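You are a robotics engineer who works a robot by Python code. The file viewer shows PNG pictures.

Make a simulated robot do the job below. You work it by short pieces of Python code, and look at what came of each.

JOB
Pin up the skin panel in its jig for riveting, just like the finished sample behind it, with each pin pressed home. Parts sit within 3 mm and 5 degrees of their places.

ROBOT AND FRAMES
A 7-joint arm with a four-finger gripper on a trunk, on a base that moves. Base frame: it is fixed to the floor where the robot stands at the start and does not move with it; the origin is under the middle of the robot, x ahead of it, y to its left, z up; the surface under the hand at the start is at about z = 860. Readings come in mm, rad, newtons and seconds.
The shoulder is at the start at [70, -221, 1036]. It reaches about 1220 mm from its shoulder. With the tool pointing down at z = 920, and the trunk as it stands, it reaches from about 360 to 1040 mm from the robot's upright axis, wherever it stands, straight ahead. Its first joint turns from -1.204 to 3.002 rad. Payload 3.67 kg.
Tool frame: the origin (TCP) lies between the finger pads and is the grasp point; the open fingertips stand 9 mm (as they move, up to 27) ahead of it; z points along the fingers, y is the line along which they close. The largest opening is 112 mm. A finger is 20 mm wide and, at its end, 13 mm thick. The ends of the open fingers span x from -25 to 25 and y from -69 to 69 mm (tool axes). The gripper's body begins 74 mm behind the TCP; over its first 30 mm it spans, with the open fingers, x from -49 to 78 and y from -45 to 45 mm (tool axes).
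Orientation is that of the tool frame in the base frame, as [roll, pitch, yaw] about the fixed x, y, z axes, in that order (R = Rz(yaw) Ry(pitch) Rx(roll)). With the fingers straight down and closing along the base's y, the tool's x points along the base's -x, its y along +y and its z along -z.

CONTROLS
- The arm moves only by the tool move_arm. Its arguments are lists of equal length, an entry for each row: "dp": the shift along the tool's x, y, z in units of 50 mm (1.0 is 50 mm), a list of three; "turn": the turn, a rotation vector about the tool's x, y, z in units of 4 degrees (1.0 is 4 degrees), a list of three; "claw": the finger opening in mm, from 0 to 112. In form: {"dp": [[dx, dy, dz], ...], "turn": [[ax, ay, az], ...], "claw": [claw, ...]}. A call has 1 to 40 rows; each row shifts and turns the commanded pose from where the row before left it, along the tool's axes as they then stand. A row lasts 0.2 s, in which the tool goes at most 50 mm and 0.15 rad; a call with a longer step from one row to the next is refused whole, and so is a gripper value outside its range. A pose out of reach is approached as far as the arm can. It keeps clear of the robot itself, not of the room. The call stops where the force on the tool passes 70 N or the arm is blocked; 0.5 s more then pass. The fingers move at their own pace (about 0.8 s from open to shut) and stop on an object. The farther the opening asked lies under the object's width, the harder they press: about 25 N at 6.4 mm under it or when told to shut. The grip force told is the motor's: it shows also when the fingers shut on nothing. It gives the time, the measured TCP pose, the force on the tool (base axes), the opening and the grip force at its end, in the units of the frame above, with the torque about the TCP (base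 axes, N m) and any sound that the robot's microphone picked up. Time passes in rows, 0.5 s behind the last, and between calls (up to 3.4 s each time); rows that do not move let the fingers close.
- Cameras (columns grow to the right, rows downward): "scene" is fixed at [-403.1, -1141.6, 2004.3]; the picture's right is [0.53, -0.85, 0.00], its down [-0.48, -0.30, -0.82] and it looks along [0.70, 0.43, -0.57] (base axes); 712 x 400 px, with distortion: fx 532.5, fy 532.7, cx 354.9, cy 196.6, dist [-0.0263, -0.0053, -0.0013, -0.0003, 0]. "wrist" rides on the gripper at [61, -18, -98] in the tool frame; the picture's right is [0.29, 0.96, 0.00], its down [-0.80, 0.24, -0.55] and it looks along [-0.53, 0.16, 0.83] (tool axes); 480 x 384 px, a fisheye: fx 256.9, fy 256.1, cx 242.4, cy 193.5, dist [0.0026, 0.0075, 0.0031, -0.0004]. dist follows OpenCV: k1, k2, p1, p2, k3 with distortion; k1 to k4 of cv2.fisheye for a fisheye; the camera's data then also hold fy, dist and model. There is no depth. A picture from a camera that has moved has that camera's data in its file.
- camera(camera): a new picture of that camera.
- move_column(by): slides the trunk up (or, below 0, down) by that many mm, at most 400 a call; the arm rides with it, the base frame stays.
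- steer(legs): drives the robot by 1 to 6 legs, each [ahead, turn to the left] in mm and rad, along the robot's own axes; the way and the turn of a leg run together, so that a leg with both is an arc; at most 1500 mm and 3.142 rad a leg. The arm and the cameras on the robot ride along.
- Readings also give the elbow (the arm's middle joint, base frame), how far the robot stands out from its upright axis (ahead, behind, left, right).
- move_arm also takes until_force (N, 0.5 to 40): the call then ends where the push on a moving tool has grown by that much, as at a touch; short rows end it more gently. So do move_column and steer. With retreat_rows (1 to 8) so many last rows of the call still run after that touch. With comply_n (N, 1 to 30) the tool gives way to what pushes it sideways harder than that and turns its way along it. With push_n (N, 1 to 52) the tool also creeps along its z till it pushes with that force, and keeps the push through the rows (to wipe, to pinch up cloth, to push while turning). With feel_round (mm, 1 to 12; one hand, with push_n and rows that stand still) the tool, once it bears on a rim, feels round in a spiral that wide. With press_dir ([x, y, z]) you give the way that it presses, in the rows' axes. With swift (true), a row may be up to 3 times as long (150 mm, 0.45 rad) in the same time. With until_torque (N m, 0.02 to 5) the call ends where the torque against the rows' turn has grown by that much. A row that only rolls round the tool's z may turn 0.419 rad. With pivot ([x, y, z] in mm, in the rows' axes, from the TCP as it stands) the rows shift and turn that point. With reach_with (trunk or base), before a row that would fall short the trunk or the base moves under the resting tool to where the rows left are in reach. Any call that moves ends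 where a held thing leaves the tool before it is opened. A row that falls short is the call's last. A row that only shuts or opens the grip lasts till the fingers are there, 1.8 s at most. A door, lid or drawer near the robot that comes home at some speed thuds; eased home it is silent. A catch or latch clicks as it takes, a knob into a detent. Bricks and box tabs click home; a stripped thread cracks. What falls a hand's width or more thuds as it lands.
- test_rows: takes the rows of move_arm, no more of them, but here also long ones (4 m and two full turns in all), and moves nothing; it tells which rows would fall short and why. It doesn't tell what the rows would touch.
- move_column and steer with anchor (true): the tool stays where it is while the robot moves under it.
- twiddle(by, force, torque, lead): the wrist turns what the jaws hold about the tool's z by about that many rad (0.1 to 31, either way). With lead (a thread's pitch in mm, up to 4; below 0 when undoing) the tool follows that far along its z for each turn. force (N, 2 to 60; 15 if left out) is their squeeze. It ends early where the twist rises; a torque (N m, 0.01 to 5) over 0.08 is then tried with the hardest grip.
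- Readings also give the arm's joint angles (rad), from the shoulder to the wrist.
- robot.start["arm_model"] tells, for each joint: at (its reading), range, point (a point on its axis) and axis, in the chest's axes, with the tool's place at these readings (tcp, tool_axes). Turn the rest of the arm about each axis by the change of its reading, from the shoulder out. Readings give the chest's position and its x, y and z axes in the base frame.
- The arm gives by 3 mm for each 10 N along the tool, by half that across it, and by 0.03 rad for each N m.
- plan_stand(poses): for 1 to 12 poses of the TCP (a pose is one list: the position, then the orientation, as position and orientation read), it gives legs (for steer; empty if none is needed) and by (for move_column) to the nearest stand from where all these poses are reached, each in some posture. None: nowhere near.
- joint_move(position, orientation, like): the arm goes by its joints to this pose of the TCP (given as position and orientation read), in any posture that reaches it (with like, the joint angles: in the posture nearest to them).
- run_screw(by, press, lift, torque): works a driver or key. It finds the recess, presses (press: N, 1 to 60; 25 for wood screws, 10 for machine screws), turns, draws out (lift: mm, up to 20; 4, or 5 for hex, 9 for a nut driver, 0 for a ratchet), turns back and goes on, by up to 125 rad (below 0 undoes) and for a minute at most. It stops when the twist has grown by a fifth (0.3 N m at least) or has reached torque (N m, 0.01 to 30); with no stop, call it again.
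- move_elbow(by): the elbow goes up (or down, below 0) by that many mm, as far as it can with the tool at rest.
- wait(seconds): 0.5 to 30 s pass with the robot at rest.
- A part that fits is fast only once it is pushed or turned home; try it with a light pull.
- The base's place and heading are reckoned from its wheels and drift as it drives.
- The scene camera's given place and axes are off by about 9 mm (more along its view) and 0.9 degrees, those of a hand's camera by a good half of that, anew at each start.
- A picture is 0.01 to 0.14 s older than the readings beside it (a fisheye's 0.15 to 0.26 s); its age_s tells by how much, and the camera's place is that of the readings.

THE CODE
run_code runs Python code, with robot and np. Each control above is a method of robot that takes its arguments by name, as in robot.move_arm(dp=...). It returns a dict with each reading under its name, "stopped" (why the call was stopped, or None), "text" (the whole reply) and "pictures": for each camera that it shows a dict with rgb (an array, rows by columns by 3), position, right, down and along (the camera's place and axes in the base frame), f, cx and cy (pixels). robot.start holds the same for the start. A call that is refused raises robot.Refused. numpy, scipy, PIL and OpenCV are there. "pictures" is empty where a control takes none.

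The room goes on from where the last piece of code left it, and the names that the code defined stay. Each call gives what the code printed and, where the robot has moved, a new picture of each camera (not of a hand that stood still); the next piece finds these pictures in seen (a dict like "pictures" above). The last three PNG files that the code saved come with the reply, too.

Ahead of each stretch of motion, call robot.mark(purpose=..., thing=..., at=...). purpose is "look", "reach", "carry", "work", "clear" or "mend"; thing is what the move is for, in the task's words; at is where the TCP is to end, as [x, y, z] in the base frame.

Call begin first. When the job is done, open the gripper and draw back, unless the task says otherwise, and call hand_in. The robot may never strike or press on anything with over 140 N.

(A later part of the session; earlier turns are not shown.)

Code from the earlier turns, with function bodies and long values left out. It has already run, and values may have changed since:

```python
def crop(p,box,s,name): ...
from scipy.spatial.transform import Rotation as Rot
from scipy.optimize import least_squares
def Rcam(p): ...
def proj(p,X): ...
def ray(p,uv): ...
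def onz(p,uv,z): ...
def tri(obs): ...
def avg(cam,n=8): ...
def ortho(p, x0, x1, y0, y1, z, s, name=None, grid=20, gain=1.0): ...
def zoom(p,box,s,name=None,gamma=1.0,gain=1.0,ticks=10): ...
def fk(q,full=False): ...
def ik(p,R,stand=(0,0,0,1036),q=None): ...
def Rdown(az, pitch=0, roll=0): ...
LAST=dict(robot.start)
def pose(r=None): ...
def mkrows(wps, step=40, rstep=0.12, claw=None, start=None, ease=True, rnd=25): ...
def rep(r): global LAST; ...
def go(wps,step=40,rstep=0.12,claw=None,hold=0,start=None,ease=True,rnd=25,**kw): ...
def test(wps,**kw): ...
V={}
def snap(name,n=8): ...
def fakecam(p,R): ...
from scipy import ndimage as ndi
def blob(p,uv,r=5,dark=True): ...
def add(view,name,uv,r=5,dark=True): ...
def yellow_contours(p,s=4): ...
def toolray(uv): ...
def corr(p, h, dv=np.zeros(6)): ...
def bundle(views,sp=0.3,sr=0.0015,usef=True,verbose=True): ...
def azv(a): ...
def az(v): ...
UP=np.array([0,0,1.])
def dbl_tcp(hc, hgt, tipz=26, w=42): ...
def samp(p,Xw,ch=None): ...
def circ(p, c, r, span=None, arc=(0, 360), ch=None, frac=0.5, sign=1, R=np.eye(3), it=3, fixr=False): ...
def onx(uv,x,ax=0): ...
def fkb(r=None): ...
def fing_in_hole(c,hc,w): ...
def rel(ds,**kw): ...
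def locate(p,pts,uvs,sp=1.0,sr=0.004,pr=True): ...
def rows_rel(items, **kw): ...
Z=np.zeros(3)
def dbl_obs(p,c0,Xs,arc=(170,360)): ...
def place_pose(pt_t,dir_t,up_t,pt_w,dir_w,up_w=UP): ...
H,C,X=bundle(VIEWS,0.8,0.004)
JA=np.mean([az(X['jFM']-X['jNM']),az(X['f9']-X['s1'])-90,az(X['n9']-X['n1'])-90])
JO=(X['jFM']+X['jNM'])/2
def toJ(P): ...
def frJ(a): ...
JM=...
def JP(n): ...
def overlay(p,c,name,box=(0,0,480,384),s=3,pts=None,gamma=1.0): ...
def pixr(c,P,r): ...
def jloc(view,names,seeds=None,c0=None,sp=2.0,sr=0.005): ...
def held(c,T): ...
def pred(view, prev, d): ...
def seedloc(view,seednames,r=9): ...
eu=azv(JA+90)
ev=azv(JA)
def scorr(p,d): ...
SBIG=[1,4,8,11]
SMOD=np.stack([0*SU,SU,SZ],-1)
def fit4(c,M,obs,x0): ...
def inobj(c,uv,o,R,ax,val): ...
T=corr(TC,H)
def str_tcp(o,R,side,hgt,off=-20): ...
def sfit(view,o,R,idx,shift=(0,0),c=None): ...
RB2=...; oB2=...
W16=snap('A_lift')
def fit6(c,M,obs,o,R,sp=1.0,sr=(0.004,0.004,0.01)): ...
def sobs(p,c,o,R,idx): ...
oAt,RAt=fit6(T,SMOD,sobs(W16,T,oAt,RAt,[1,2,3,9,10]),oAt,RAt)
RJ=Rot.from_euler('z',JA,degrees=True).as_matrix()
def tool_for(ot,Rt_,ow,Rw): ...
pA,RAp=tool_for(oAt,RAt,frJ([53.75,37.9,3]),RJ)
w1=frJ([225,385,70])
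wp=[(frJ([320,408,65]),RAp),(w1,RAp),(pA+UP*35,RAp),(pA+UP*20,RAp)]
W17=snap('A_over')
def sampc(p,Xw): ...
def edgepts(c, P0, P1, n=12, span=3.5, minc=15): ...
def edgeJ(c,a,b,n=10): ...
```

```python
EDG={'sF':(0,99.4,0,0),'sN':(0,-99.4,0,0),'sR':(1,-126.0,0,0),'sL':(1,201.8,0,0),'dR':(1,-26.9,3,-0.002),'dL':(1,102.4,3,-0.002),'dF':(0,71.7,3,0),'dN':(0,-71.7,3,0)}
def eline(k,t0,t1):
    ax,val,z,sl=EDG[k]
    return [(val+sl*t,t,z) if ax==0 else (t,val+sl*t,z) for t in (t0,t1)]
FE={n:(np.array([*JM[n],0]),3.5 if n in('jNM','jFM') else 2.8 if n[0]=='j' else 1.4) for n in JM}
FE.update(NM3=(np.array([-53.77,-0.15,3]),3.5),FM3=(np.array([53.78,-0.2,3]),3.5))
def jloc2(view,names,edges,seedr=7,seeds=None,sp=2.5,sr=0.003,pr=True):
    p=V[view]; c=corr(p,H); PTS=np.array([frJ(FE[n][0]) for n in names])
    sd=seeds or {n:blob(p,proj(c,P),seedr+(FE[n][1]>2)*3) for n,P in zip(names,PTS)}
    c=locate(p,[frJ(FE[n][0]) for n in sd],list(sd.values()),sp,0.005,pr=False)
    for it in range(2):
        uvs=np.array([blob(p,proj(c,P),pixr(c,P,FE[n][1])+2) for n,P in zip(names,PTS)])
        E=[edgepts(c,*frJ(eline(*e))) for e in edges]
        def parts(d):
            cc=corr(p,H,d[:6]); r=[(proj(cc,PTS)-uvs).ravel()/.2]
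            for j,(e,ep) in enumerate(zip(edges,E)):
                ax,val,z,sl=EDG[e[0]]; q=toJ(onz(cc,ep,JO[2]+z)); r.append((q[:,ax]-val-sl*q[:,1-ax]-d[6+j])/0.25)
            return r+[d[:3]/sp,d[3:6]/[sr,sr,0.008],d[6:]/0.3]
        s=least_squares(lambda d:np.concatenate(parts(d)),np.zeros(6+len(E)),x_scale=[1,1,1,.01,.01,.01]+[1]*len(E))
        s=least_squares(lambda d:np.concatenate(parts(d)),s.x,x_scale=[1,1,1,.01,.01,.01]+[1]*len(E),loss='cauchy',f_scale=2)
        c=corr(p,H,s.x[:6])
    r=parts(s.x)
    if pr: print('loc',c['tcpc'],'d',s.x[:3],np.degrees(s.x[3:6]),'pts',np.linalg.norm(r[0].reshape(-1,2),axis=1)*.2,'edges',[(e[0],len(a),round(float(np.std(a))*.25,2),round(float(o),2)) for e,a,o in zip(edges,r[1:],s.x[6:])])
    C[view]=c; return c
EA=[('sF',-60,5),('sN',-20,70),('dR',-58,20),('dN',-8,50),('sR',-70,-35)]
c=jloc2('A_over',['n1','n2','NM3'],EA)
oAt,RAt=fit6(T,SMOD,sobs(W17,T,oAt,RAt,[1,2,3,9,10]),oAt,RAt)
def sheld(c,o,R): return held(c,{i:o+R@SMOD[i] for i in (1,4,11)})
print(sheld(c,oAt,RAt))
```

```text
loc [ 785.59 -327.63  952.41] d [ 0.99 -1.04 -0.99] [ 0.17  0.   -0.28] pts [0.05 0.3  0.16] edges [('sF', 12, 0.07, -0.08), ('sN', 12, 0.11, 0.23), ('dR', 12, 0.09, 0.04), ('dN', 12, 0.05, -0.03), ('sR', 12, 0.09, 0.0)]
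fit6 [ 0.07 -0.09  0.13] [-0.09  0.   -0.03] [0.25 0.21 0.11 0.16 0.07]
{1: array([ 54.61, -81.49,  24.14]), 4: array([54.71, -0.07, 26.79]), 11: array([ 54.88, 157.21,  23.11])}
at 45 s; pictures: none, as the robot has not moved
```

```python
pA,RAp=tool_for(oAt,RAt,frJ([53.78,37.9,3]),RJ)
go([(pA+UP*14,RAp)],step=3,start=(c['tcpc'],c['Rtc']))
snap('A_over2'); c=jloc2('A_over2',['n1','n2','NM3'],EA); print(sheld(c,oAt,RAt))
```

```text
t 46.4 p [783.9, -324.9, 945.2] o [-3.138, 0.008, -1.926] F [0.3, -0.2, -1.8] T [-0.04, 0.0, -0.02] w 3.0 g 21.6 stop None 
  q [2.882, 0.223, -0.855, 2.117, 0.094, -0.686, -1.663] ["joints allow a turn about the tool's z of: [5.585, -1.396]"]
loc [ 784.32 -326.2   944.87] d [ 0.23 -0.56  0.3 ] [ 0.13  0.01 -0.31] pts [0.05 0.31 0.23] edges [('sF', 12, 0.08, -0.12), ('sN', 12, 0.14, 0.28), ('dR', 12, 0.05, -0.02), ('dN', 12, 0.04, -0.08), ('sR', 11, 0.05, 0.05)]
{1: array([ 52.96, -80.29,  15.79]), 4: array([53.16,  1.09, 19.11]), 11: array([ 53.57, 158.4 ,  16.71])}
at 46 s; pictures: scene, wrist
```

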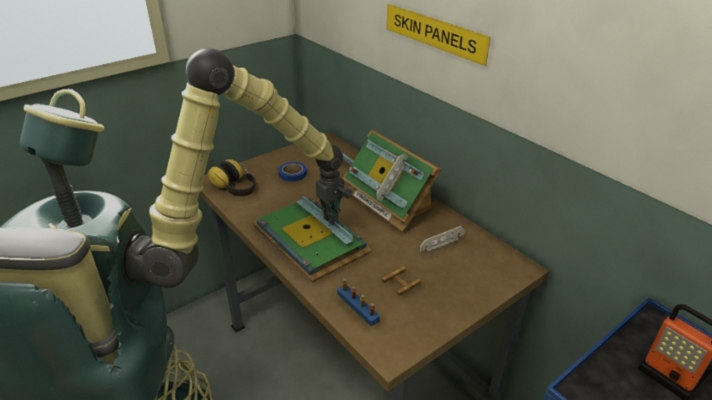

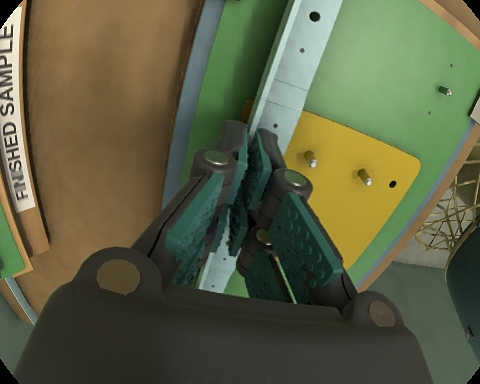

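```python
def servo(c,pt,Rt_,gain=0.8,rg=0.6,**kw):
    p0,R0=c['tcpc'],c['Rtc']; d=pt-p0; d[:2]*=gain
    Rn=Rot.from_rotvec(Rot.from_matrix(Rt_@R0.T).as_rotvec()*rg).as_matrix()@R0
    lat=np.r_[d[:2],max(d[2],-1.0)]
    wp=[(p0+lat,Rn)]+([(p0+d,Rn)] if d[2]<-1.01 else [])
    kw.setdefault('step',1.8)
    return go(wp,start=(p0,R0),rnd=0.2,ease=False,**kw)
servo(c,pA+UP*9.5,RAp,until_force=3)
snap('A_over3'); c=jloc2('A_over3',['n1','n2','NM3'],EA); print(sheld(c,oAt,RAt))
```

```text
t 47.4 p [784.7, -326.5, 942.3] o [-3.14, 0.008, -1.926] F [0.0, 0.4, -0.5] T [-0.04, 0.04, -0.02] w 3.0 g 22.1 stop None 
  q [2.855, 0.209, -0.871, 2.117, 0.15, -0.684, -1.717] ["joints allow a turn about the tool's z of: [5.585, -1.396]"]
loc [ 784.18 -327.9   942.57] d [-0.6  -1.39  1.47] [ 0.13  0.08 -0.34] pts [0.05 0.24 0.17] edges [('sF', 12, 0.12, -0.07), ('sN', 12, 0.11, 0.29), ('dR', 12, 0.07, -0.05), ('dN', 12, 0.04, -0.06), ('sR', 11, 0.05, 0.02)]
{1: array([ 53.34, -81.9 ,  13.45]), 4: array([53.63, -0.51, 16.8 ]), 11: array([ 54.22, 156.8 ,  14.47])}
at 47 s; pictures: scene, wrist
```

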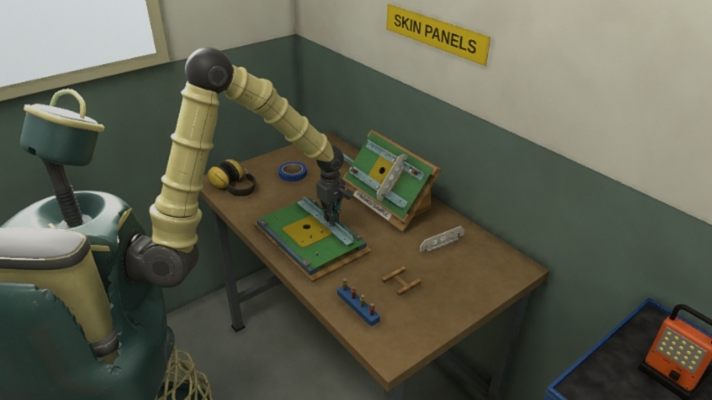

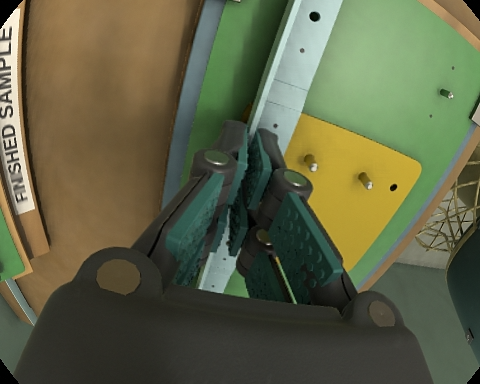

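```python
servo(c,pA+UP*4,RAp,gain=0.6,rg=0.6,until_force=3)
snap('A_over4'); c=jloc2('A_over4',['n1','n2','NM3'],EA)
oAt,RAt=fit6(T,SMOD,sobs(V['A_over4'],T,oAt,RAt,[2,3,9,10]),oAt,RAt,0.3)
print(sheld(c,oAt,RAt))
zoom(V['A_over4'],(290,0,340,60),14,'a.png',0.6)
```

```text
t 48.6 p [784.4, -325.8, 935.2] o [3.138, 0.001, -1.925] F [-0.8, 0.9, -1.4] T [-0.02, 0.05, 0.07] w 3.0 g 21.6 stop None 
  q [2.843, 0.215, -0.866, 2.119, 0.147, -0.677, -1.714] ["joints allow a turn about the tool's z of: [5.585, -1.571]"]
loc [ 784.79 -327.31  936.52] d [ 0.07 -0.67  1.42] [ 0.15  0.06 -0.38] pts [0.01 0.19 0.17] edges [('sF', 12, 0.1, -0.11), ('sN', 12, 0.15, 0.31), ('dR', 12, 0.05, 0.01), ('dN', 12, 0.06, -0.04), ('sR', 9, 0.05, 0.06)]
fit6 [-0.    0.01 -0.01] [ 0.   -0.01  0.07] [0.03 0.02 0.09 0.08]
{1: array([ 53.82, -81.42,   8.15]), 4: array([53.88, -0.01, 10.88]), 11: array([ 53.97, 157.28,   7.36])}
at 49 s; pictures: scene, wrist, a.png
```

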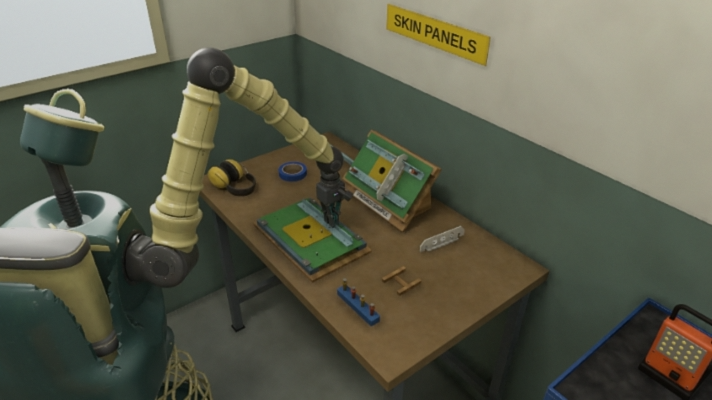

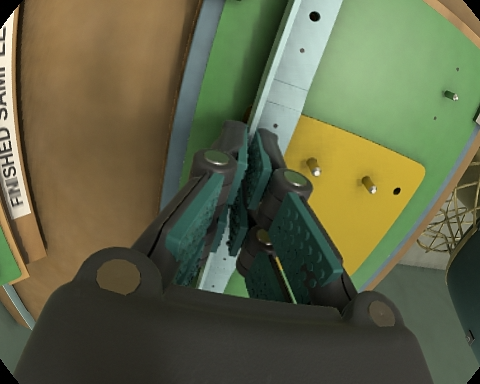

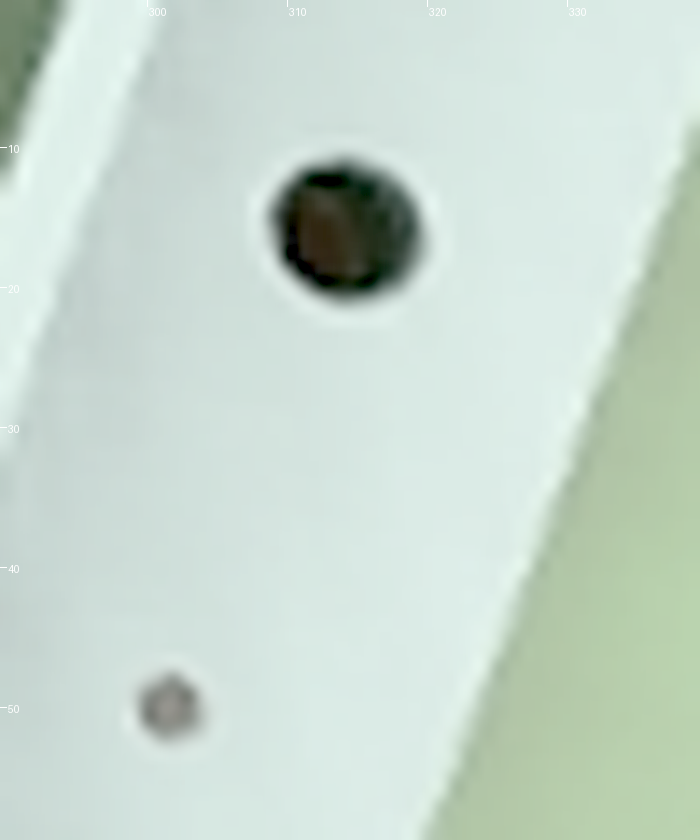

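```python
rel([-UP*7.5],step=1.5,ease=False,until_force=4)
snap('A_set'); c=jloc2('A_set',['n1','n2','NM3'],EA)
oAt,RAt=fit6(T,SMOD,sobs(V['A_set'],T,oAt,RAt,[2,3,9,10]),oAt,RAt,0.3)
print(sheld(c,oAt,RAt))
zoom(V['A_set'],(290,0,340,60),14,'a.png',0.6)
```

```text
t 49.8 p [784.8, -325.2, 933.7] o [3.14, -0.002, -1.926] F [0.1, -0.2, -0.9] T [0.07, -0.05, -0.01] w 3.0 g 21.8 stop stopped in row 4: the force on the tool changed by as much as was asked; the commanded pose now lies on the row's line, as far along as the tool got 
  q [2.836, 0.211, -0.867, 2.121, 0.159, -0.672, -1.724] ["joints allow a turn about the tool's z of: [5.585, -1.571]", "stopped in row 4: the force on the tool changed by as much as was asked; the commanded pose now lies on the row's line, as far along as the tool got"]
loc [ 784.69 -327.48  932.2 ] d [ 0.36 -1.48 -0.9 ] [ 0.28  0.   -0.18] pts [0.05 0.23 0.13] edges [('sF', 12, 0.08, -0.06), ('sN', 12, 0.19, 0.2), ('dR', 12, 0.08, 0.04), ('dN', 12, 0.04, -0.09), ('sR', 7, 0.06, 0.03)]
fit6 [ 0.03 -0.01 -0.02] [ 0.01 -0.01 -0.01] [0.04 0.03 0.14 0.13]
{1: array([ 53.8 , -81.6 ,   3.74]), 4: array([53.85, -0.19,  6.54]), 11: array([ 53.92, 157.1 ,   3.15])}
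at 50 s; pictures: scene, wrist, a.png
```

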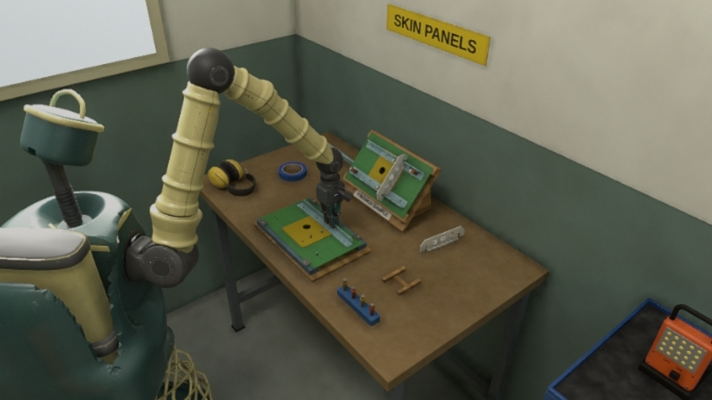

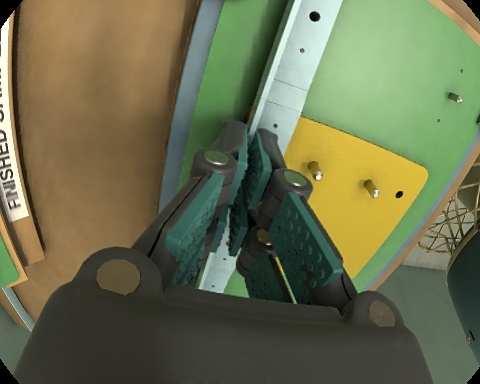

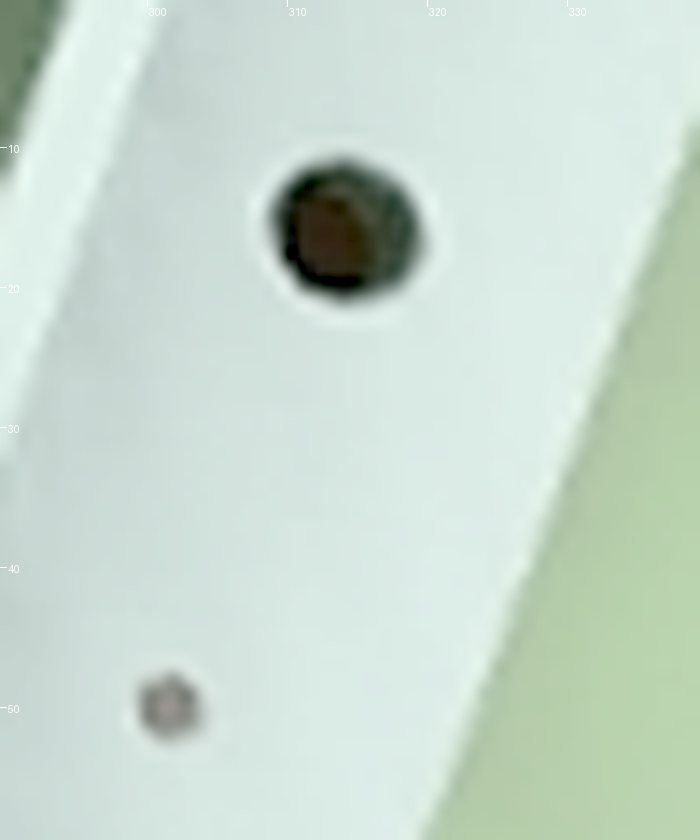

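```python
robot.mark(purpose='clear',thing='first stringer',at=(pose()[0]+UP*45).tolist())
rows_rel([(Z,22),(UP*5,24),(UP*15,28),(UP*15,30),(UP*10,30)])
W18=snap('A_done'); c=jloc2('A_done',['n1','n2','NM3'],[('sF',-60,-10),('sN',-20,60),('dR',-58,20),('dN',-8,40),('sR',-70,-35)])
o,R=sfit('A_done',frJ([53.8,37.9,3]),RJ,[1,2,3,4,5,6,7,8,9,10,12],c=c); print([toJ(o+R@SMOD[i]) for i in (1,4,11)])
zoom(W18,(0,0,480,384),3,'a.png',ticks=20)
```

```text
t 51.4 p [783.2, -326.1, 978.7] o [3.14, 0.0, -1.926] F [-0.5, -0.3, -0.5] T [0.0, 0.02, 0.01] w 30.1 g 0.1 stop None 
  q [2.808, 0.105, -0.937, 2.093, 0.293, -0.789, -1.85] ["joints allow a turn about the tool's z of: [5.76, -1.396]"]
loc [ 784.   -327.1   972.91] d [-1.45 -1.92 -5.23] [ 0.14 -0.05 -0.42] pts [0.02 0.14 0.13] edges [('sF', 12, 0.07, -0.02), ('sN', 12, 0.08, 0.19), ('dR', 12, 0.05, -0.02), ('dN', 12, 0.03, -0.04), ('sR', 12, 0.12, -0.03)]
[ 782.49 -295.4   896.93  -20.87] [0.18 0.04 0.07 0.15 0.01 0.2  0.14 0.27 0.14 0.21 0.33]
[ 782.49 -295.4   896.93  -20.87] [0.18 0.04 0.07 0.15 0.01 0.2  0.14 0.27 0.14 0.21 0.33]
[array([ 53.49, -81.51,   3.24]), array([53.75, -0.11,  6.24]), array([ 54.26, 157.19,   3.24])]
at 51 s; pictures: scene, wrist, a.png
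```

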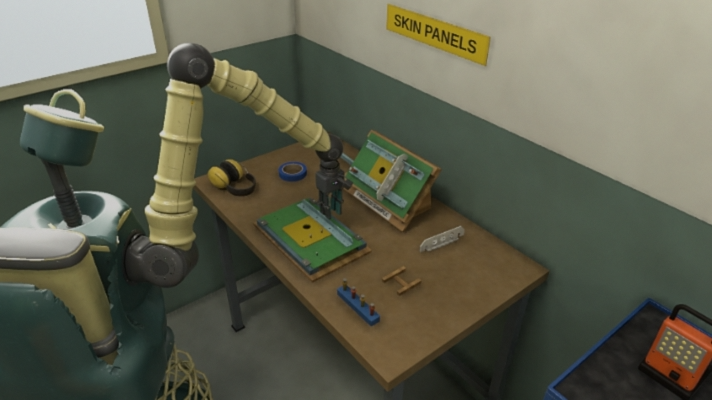

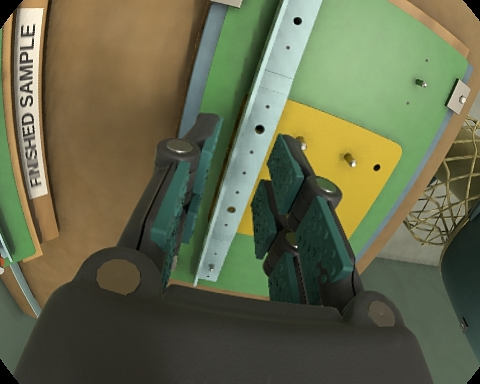

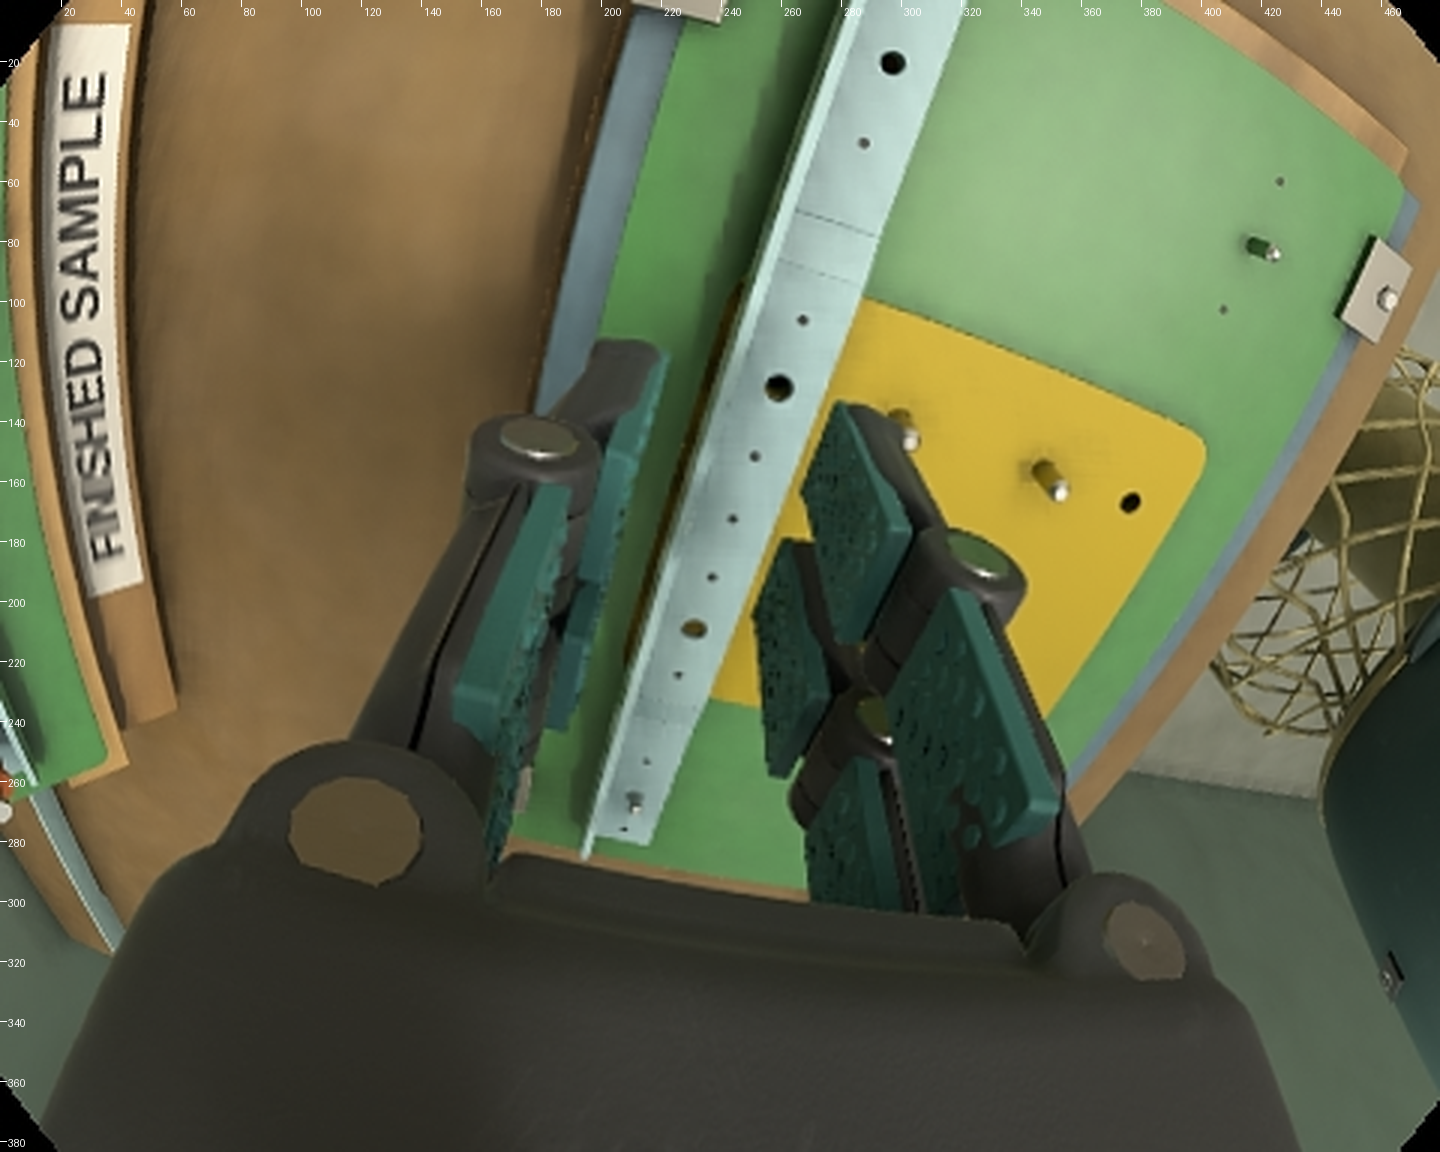

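```python
oFar,RFar=o,R
RAt_A=RAt.copy()
oB,RB=oB2+np.array([-0.5,0,0]),RB2
p,R=str_tcp(oB,RB,-1,53,-18); print(toJ(p))
wp=[(frJ([230,370,75]),R),(p+UP*25,R),(p,R)]
test(wp,step=45)
robot.mark(purpose='reach',thing='second stringer',at=str_tcp(oB,RB,-1,34,-18)[0].tolist())
go(wp,step=45,rnd=30,hold=1)
W19=snap('B_hover'); C19=corr(W19,H)
overlay(W19,C19,'a.png',pts={str(i):oB+RB@SMOD[i] for i in range(13)})
```

```text
[400.93 401.26  22.49]
15 every row is in reach
t 55.0 p [1238.7, -77.5, 915.5] o [3.14, 0.002, -1.975] F [0.3, 0.9, 0.3] T [0.02, -0.01, -0.01] w 30.1 g 0.2 stop None 
  q [1.99, 0.262, -0.599, 0.693, 0.456, -1.349, -1.262] ["joints allow a turn about the tool's z of: [4.363, -1.92]"]
at 55 s; pictures: scene, wrist, a.png
```

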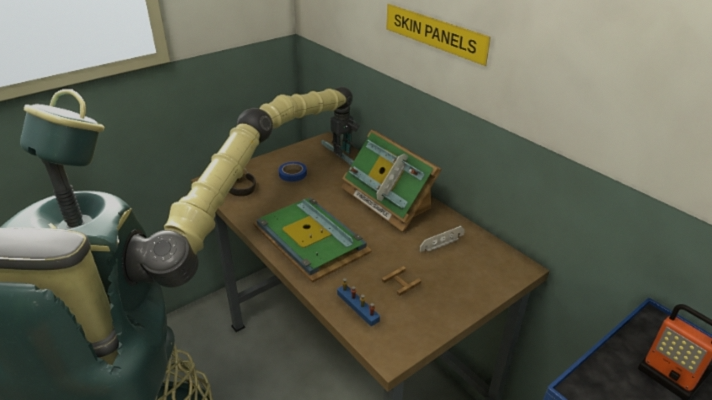

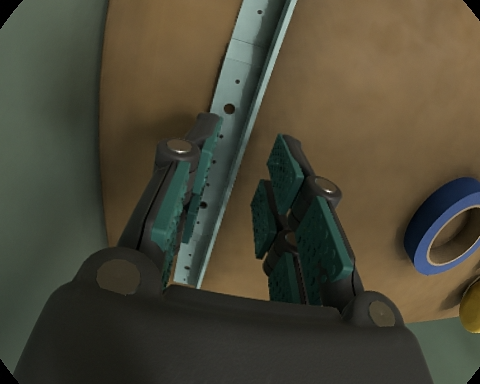

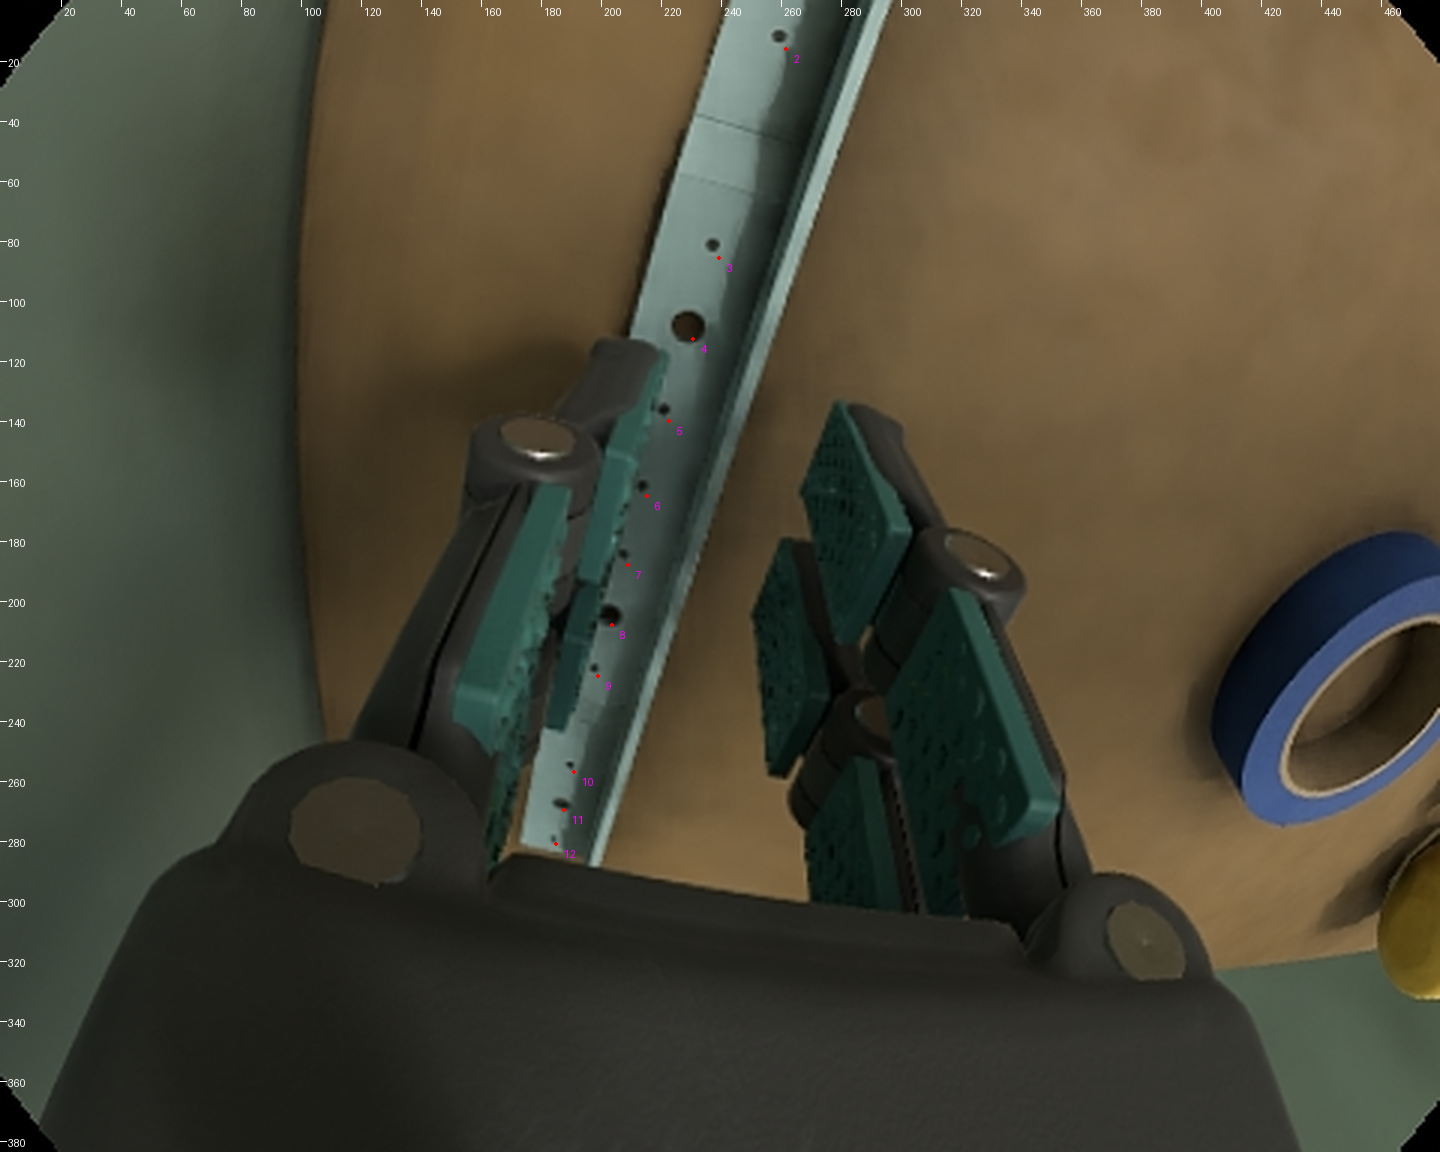

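```python
oB,RB=fit4(C19,SMOD,{i:blob(W19,u,r) for i,(u,r) in {2:((259.3,11.5),4.5),3:((237,81),4.5),4:((228.8,108.3),8),5:((220.7,136),3.2),6:((213.7,161.3),3),9:((197.7,222),2.5),10:((189.5,254.3),2.5),11:((186.7,267.2),4)}.items()},[*oB,-23])
p,R=str_tcp(oB,RB,-1,32.5,-19)
go([(p+UP*10,R,24),(p,R,20)],step=8,rnd=3,start=(C19['tcpc'],C19['Rtc']))
W20=snap('B_low'); C20=corr(W20,H)
ob={i:blob(W20,proj(C20,oB+RB@SMOD[i]),8) for i in (2,3)}
oBt=C20['Rtc'].T@(oB-C20['tcpc']); RBt=C20['Rtc'].T@RB
oBt,RBt=fit6(T,SMOD,ob,oBt,RBt,2,(0.002,0.002,0.003)); print(oBt,np.degrees(Rot.from_matrix(RBt@Rdown(90)).as_rotvec()))
if abs(oBt[1]+13)<2.5 and 30.5<oBt[2]<38:
    rows_rel([(Z,0),(Z,0)])
    robot.mark(purpose='carry',thing='second stringer',at=frJ([-66.8,19,37]).tolist())
    if 2<LAST['width']<5 and LAST['grip_force']>10: rel([UP*25-ev*4],step=10)
W21=snap('B_lift')
overlay(W21,T,'a.png',(140,0,380,300),4,pts={str(i):oBt+RBt@SMOD[i] for i in range(13)})
```

```text
[1255.28  -69.19  862.68  -23.19] [0.12 0.1  0.69 0.33 0.36 0.45 0.53 0.99]
t 56.3 p [1236.1, -80.7, 893.6] o [-3.141, 0.004, -1.984] F [-0.9, 0.9, 0.5] T [-0.02, -0.03, 0.02] w 18.7 g 0.1 stop None 
  q [1.974, 0.253, -0.621, 0.726, 0.492, -1.318, -1.279] ["joints allow a turn about the tool's z of: [4.363, -1.92]"]
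fit6 [ 0.14  1.79 -1.78] [-0.01  0.03 -1.09] [0.94 1.  ]
[-19.97 -13.15  32.44] [-0.11  0.25  0.81]
t 57.7 p [1236.3, -80.6, 894.1] o [-3.135, -0.002, -1.983] F [0.1, -0.3, 0.2] T [-0.02, 0.04, -0.01] w 3.1 g 22.0 stop None 
  q [1.976, 0.25, -0.623, 0.728, 0.489, -1.312, -1.278] ['mean force: [-0.1, -0.1, 0.1]', "joints allow a turn about the tool's z of: [4.363, -1.92]"]
t 59.0 p [1233.2, -79.4, 918.3] o [-3.135, -0.002, -1.983] F [-0.4, 0.6, -0.9] T [-0.01, 0.02, 0.04] w 3.1 g 21.8 stop None 
  q [2.007, 0.243, -0.627, 0.738, 0.476, -1.332, -1.274] ["joints allow a turn about the tool's z of: [4.363, -1.92]"]
at 59 s; pictures: scene, wrist, a.png
```

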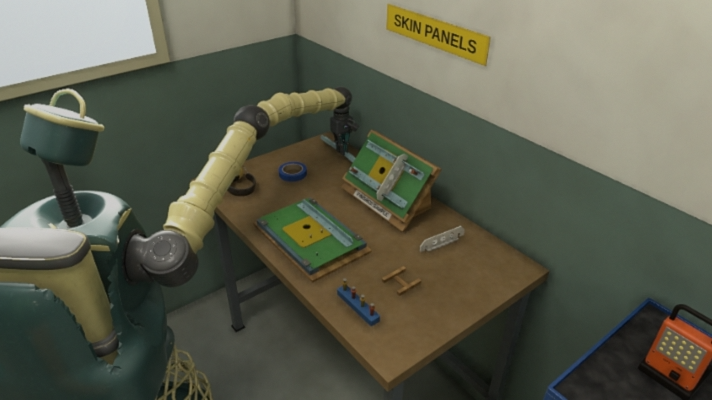

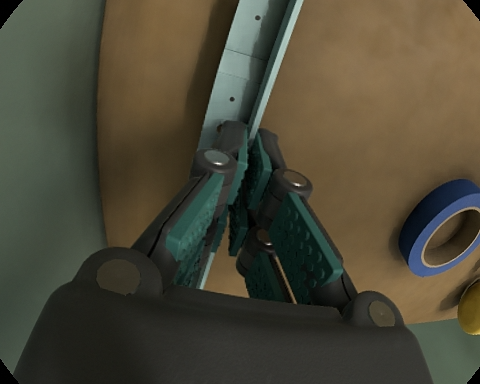

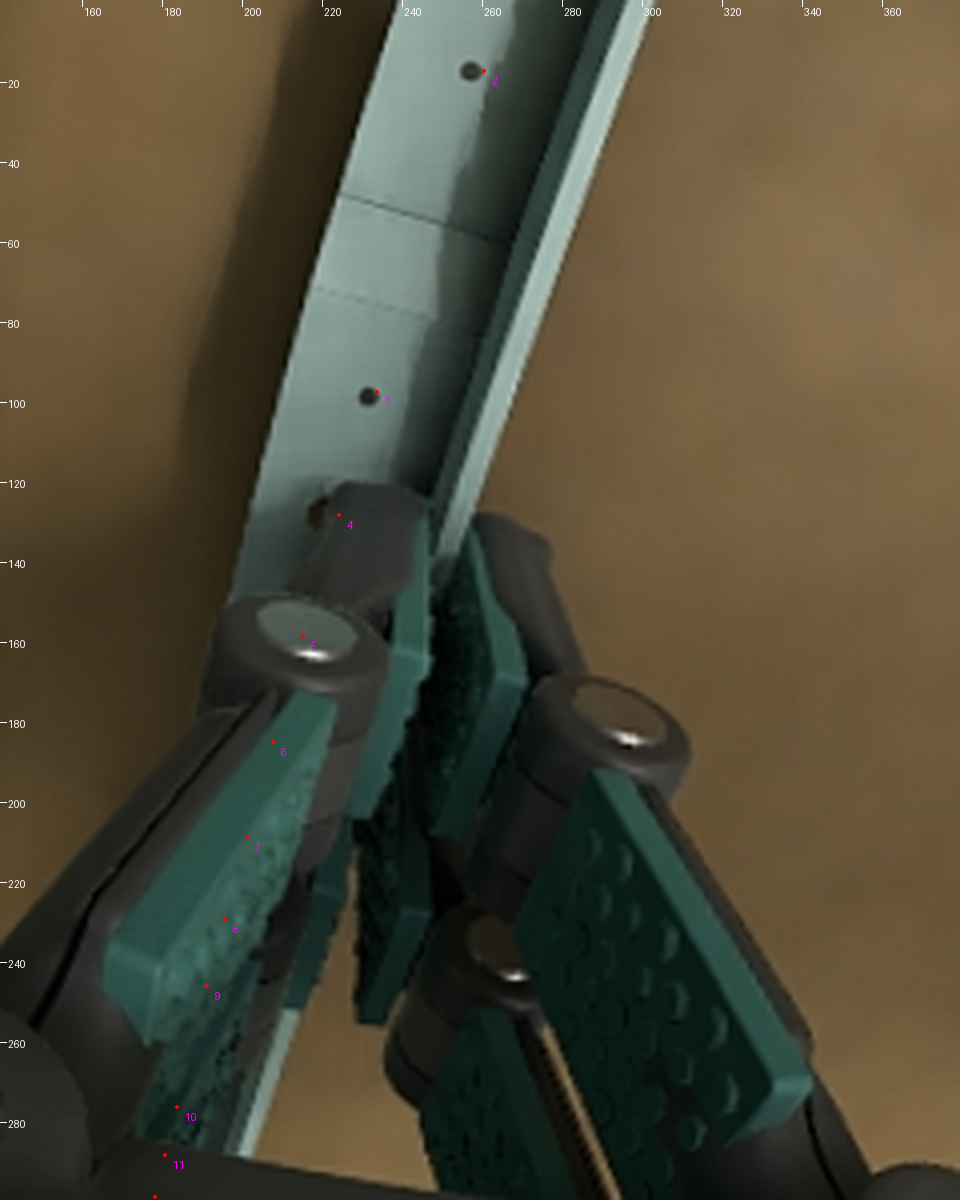

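```python
def Tp(p): c=dict(T); c['rgb']=p['rgb']; return c
def fitB(p,o,R,pr=True):
    c=Tp(p)
    for it in range(2):
        ob={i:blob(p,proj(c,o+R@SMOD[i]),5.5 if it==0 else 4.5) for i in (2,3)}
        e=np.vstack([edgepts(c,o+R@[-14.6,a,18],o+R@[-14.6,b,18],10,3) for a,b in ((-92,-50),(28,70))])
        U=np.array(list(ob.values())); Mi=SMOD[[2,3]]
        def mk(x): return x[:3],RAt_A@Rot.from_rotvec(x[3:6]).as_matrix()
        def f(x):
            a,b=mk(x); q=np.array([inobj(c,u,a,b,2,18) for u in e])
            return np.r_[(proj(c,Mi@b.T+a)-U).ravel()/.15,(q[:,0]+14.6+x[6])/.2,x[3:6]/[.003,.002,.003],x[6]/.4]
        s=least_squares(f,np.r_[o,0,0,0,0],x_scale=[1,1,1,.01,.01,.01,1]); o,R=mk(s.x)
    if pr: print('inhand',o,np.degrees(s.x[3:6]),s.x[6].round(2),s.fun[:4]*.15,np.std(s.fun[4:-4]*.2).round(2))
    return o,R
oBt,RBt=fitB(W21,oBt,RAt_A)
pB,RBp=tool_for(oBt,RBt,frJ([-53.72,37.9,3]),RJ); print(pB,toJ(pose()[0]))
wp=[(frJ([370,402,70]),RBp),(frJ([225,390,82]),RBp),(pB+UP*48+ev*12+eu*15,RBp),(pB+UP*32,RBp),(pB+UP*18,RBp)]
test(wp,step=35)
go(wp,step=35,rnd=18,hold=1)
W22=snap('B_over')
for i in range(13): FE['F%d'%i]=(toJ(oFar+RFar@SMOD[i])-[0,0,0.24],3.2 if i in SBIG else 1.3)
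FE['dH3']=(np.array([0.1,57.5,3]),14)
overlay(W22,corr(W22,H),'a.png',pts={n:frJ(FE[n][0]) for n in FE if n[0] in 'Fd'})
```

```text
inhand [-20.63 -13.35  31.1 ] [ 0.04 -0.    0.05] 0.53 [-0.03 -0.04  0.07  0.05] 0.28
[ 662.07 -272.02  927.7 ] [399.2  399.1   24.61]
21 every row is in reach
t 64.4 p [659.8, -272.4, 949.0] o [3.135, 0.004, -1.932] F [-0.4, -0.5, -1.0] T [-0.04, 0.01, -0.03] w 3.1 g 21.6 stop None 
  q [2.782, -0.103, -1.007, 2.409, 0.569, -0.709, -2.133] ["joints allow a turn about the tool's z of: [5.934, -1.222]"]
at 64 s; pictures: scene, wrist, a.png
```

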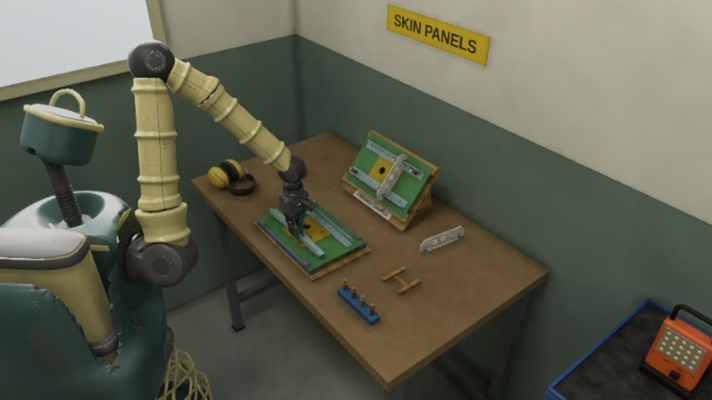

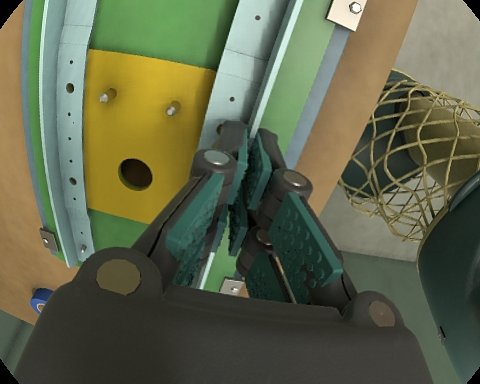

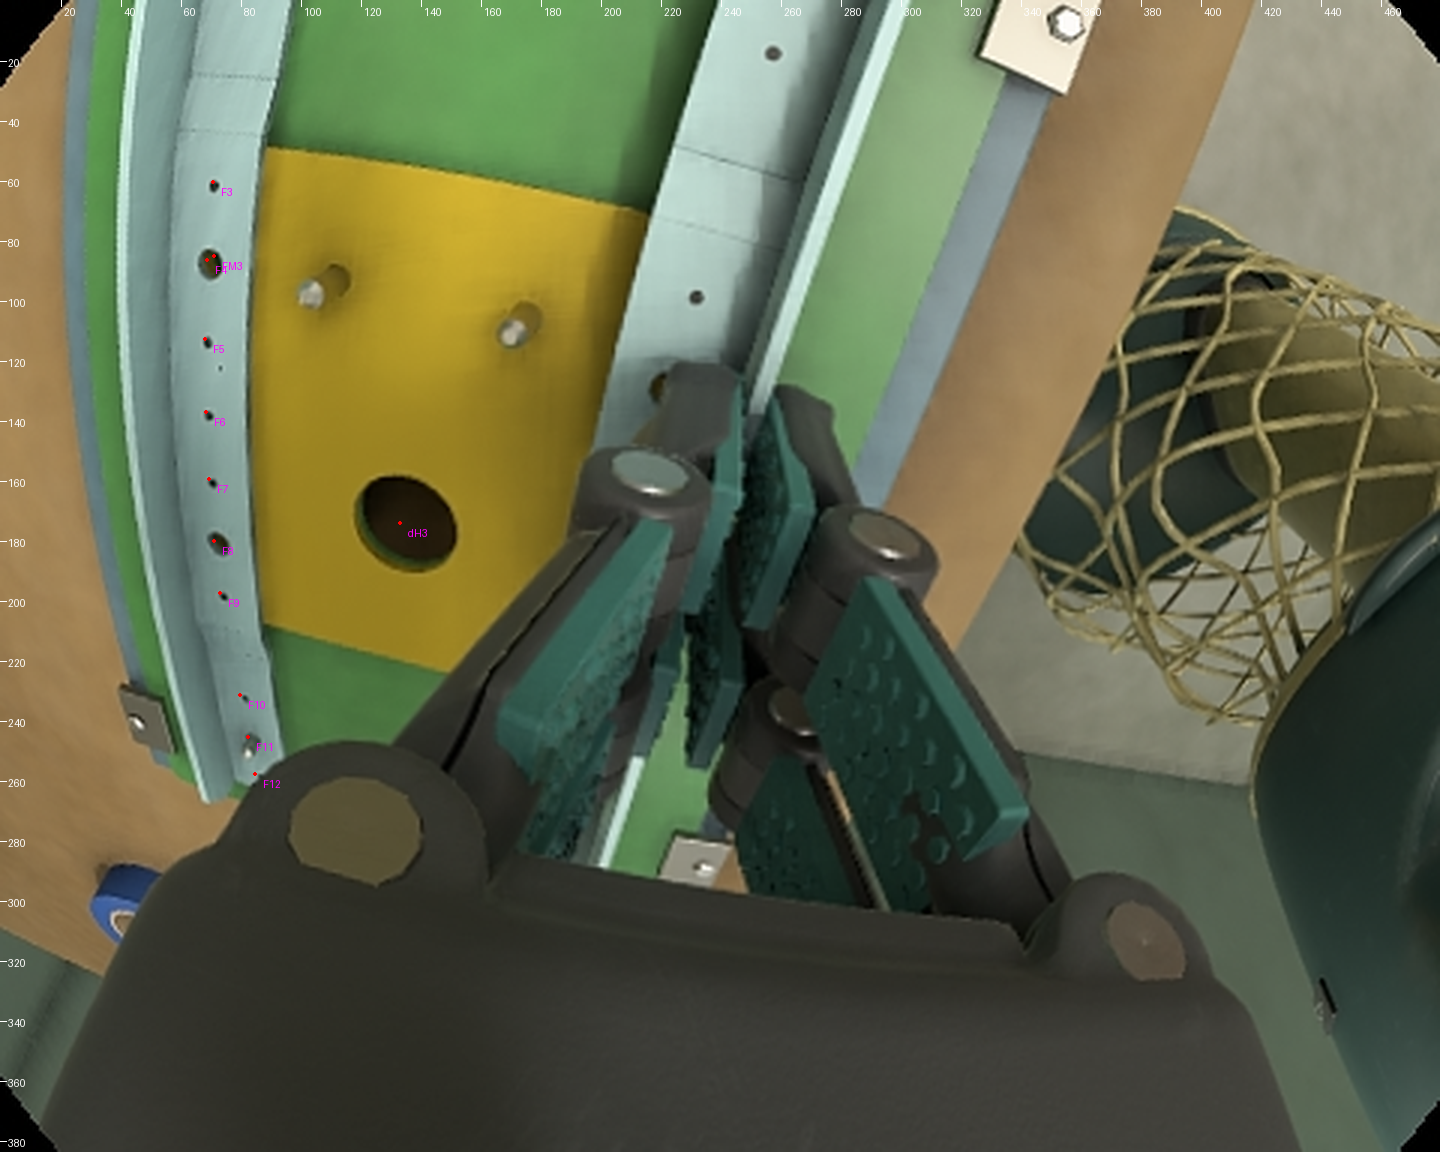

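```python
NB=['F3','F4','F5','F6','F7','F8','F9']; EB=[('sN',-45,35),('dR',-32,36),('dL',2,36)]
def locB(v,seedr=6):
    c=jloc2(v,NB,EB,seedr=seedr)
    cc,d,e=circ(c,frJ(FE['dH3'][0]),14,frac=0.35); print('  big hole',toJ(cc),d,e); return c
c=locB('B_over')
oBt,RBt=fitB(W22,oBt,RBt); print(sheld(c,oBt,RBt))
pB,RBp=tool_for(oBt,RBt,frJ([-53.72,37.9,3]),RJ)
```

```text
loc [ 661.8  -272.33  948.92] d [ 0.76 -0.28  0.09] [-0.01  0.   -0.47] pts [0.09 0.38 0.09 0.11 0.09 0.39 0.17] edges [('sN', 12, 0.99, -0.14), ('dR', 12, 0.04, -0.1), ('dL', 12, 0.06, -0.11)]
  big hole [-0.06 57.55  3.  ] 27.7 0.1
inhand [-20.62 -13.32  31.14] [ 0.06 -0.    0.09] 0.51 [-0.02 -0.04  0.06  0.05] 0.37
{1: array([-54.72, -81.91,  24.13]), 4: array([-54.14,  -0.52,  27.11]), 11: array([-53.08, 156.78,  24.07])}
at 64 s; pictures: none, as the robot has not moved
```

```python
print(edgeJ(c,(-99.4,-45,0),(-99.4,35,0),12)[:,0])
EB[0]=('sN',-45,22)
c=locB('B_over'); print(sheld(c,oBt,RBt))
servo(c,pB+UP*13.5,RBp,gain=0.7,rg=0.7,step=2.5)
snap('B_over2'); c=locB('B_over2'); print(sheld(c,oBt,RBt))
```

```text
[ -99.35  -99.45  -99.53  -99.64  -99.64  -99.66  -99.38  -99.34  -99.69 -102.11  -97.36 -100.17]
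loc [ 661.8  -272.52  948.97] d [ 0.75 -0.48  0.14] [ 0.05  0.02 -0.4 ] pts [0.1  0.36 0.1  0.1  0.09 0.38 0.16] edges [('sN', 12, 0.78, -0.03), ('dR', 12, 0.04, -0.16), ('dL', 12, 0.07, -0.08)]
  big hole [-0.07 57.52  3.  ] 27.71 0.1
{1: array([-54.56, -82.05,  24.09]), 4: array([-54.08,  -0.66,  27.14]), 11: array([-53.21, 156.64,  24.23])}
t 65.7 p [660.2, -272.0, 940.3] o [3.139, 0.008, -1.925] F [-0.3, 0.3, -1.1] T [0.0, -0.02, -0.01] w 3.1 g 21.4 stop None 
  q [2.786, -0.08, -0.995, 2.416, 0.574, -0.679, -2.145] ["joints allow a turn about the tool's z of: [5.934, -1.222]"]
loc [ 662.74 -273.15  939.88] d [ 1.49 -0.16 -0.93] [-0.16  0.19 -0.69] pts [0.04 0.4  0.11 0.19 0.17 0.29 0.23] edges [('sN', 12, 0.57, 0.11), ('dR', 12, 0.05, -0.14), ('dL', 12, 0.04, -0.06)]
  big hole [-0.01 57.47  3.  ] 27.76 0.11
{1: array([-53.24, -82.2 ,  14.76]), 4: array([-52.9 ,  -0.82,  18.02]), 11: array([-52.28, 156.49,  15.53])}
at 66 s; pictures: scene, wrist
```

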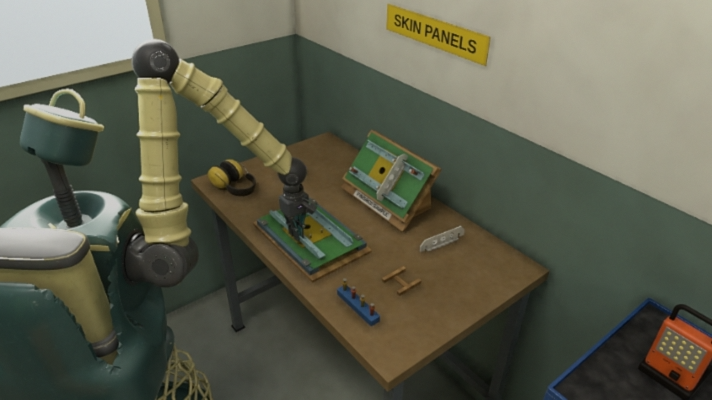

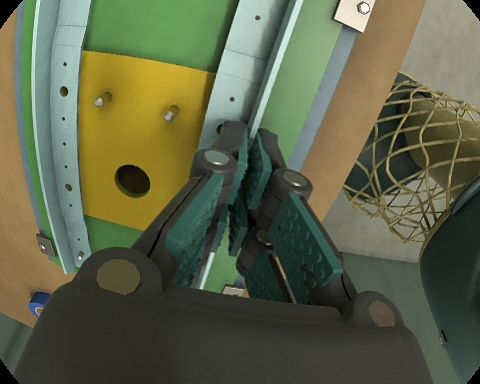

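```python
EB[0]=('sN',-48,2)
c=locB('B_over2'); print(sheld(c,oBt,RBt))
servo(c,pB+UP*4,RBp,gain=0.7,rg=0.7,until_force=3)
snap('B_over3'); c=locB('B_over3'); oBt,RBt=fitB(V['B_over3'],oBt,RBt); print(sheld(c,oBt,RBt))
```

```text
loc [ 662.72 -273.07  939.88] d [ 1.48 -0.08 -0.93] [-0.19  0.18 -0.72] pts [0.05 0.41 0.11 0.2  0.17 0.29 0.23] edges [('sN', 12, 0.13, 0.08), ('dR', 12, 0.05, -0.13), ('dL', 12, 0.04, -0.08)]
  big hole [-0.01 57.48  3.  ] 27.75 0.11
{1: array([-53.32, -82.16,  14.81]), 4: array([-52.94,  -0.77,  18.03]), 11: array([-52.24, 156.54,  15.46])}
t 67.2 p [660.2, -272.5, 932.9] o [-3.14, 0.001, -1.931] F [-2.0, 1.2, -1.5] T [-0.03, 0.08, -0.09] w 3.1 g 22.0 stop None 
  q [2.779, -0.075, -0.986, 2.421, 0.581, -0.656, -2.14] ["joints allow a turn about the tool's z of: [5.934, -1.222]"]
loc [ 662.51 -272.3   933.58] d [ 1.01 -0.54 -0.08] [ 0.   -0.01 -0.36] pts [0.1  0.49 0.07 0.11 0.07 0.32 0.16] edges [('sN', 12, 0.11, -0.07), ('dR', 12, 0.04, -0.1), ('dL', 12, 0.04, -0.1)]
  big hole [-0.09 57.53  3.  ] 27.74 0.07
inhand [-20.62 -13.26  31.34] [0.07 0.   0.04] 0.4 [-0.   -0.05  0.03  0.06] 0.45
{1: array([-53.65, -81.7 ,   9.02]), 4: array([-53.29,  -0.29,  11.74]), 11: array([-52.57, 157.  ,   8.19])}
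at 67 s; pictures: scene, wrist
```

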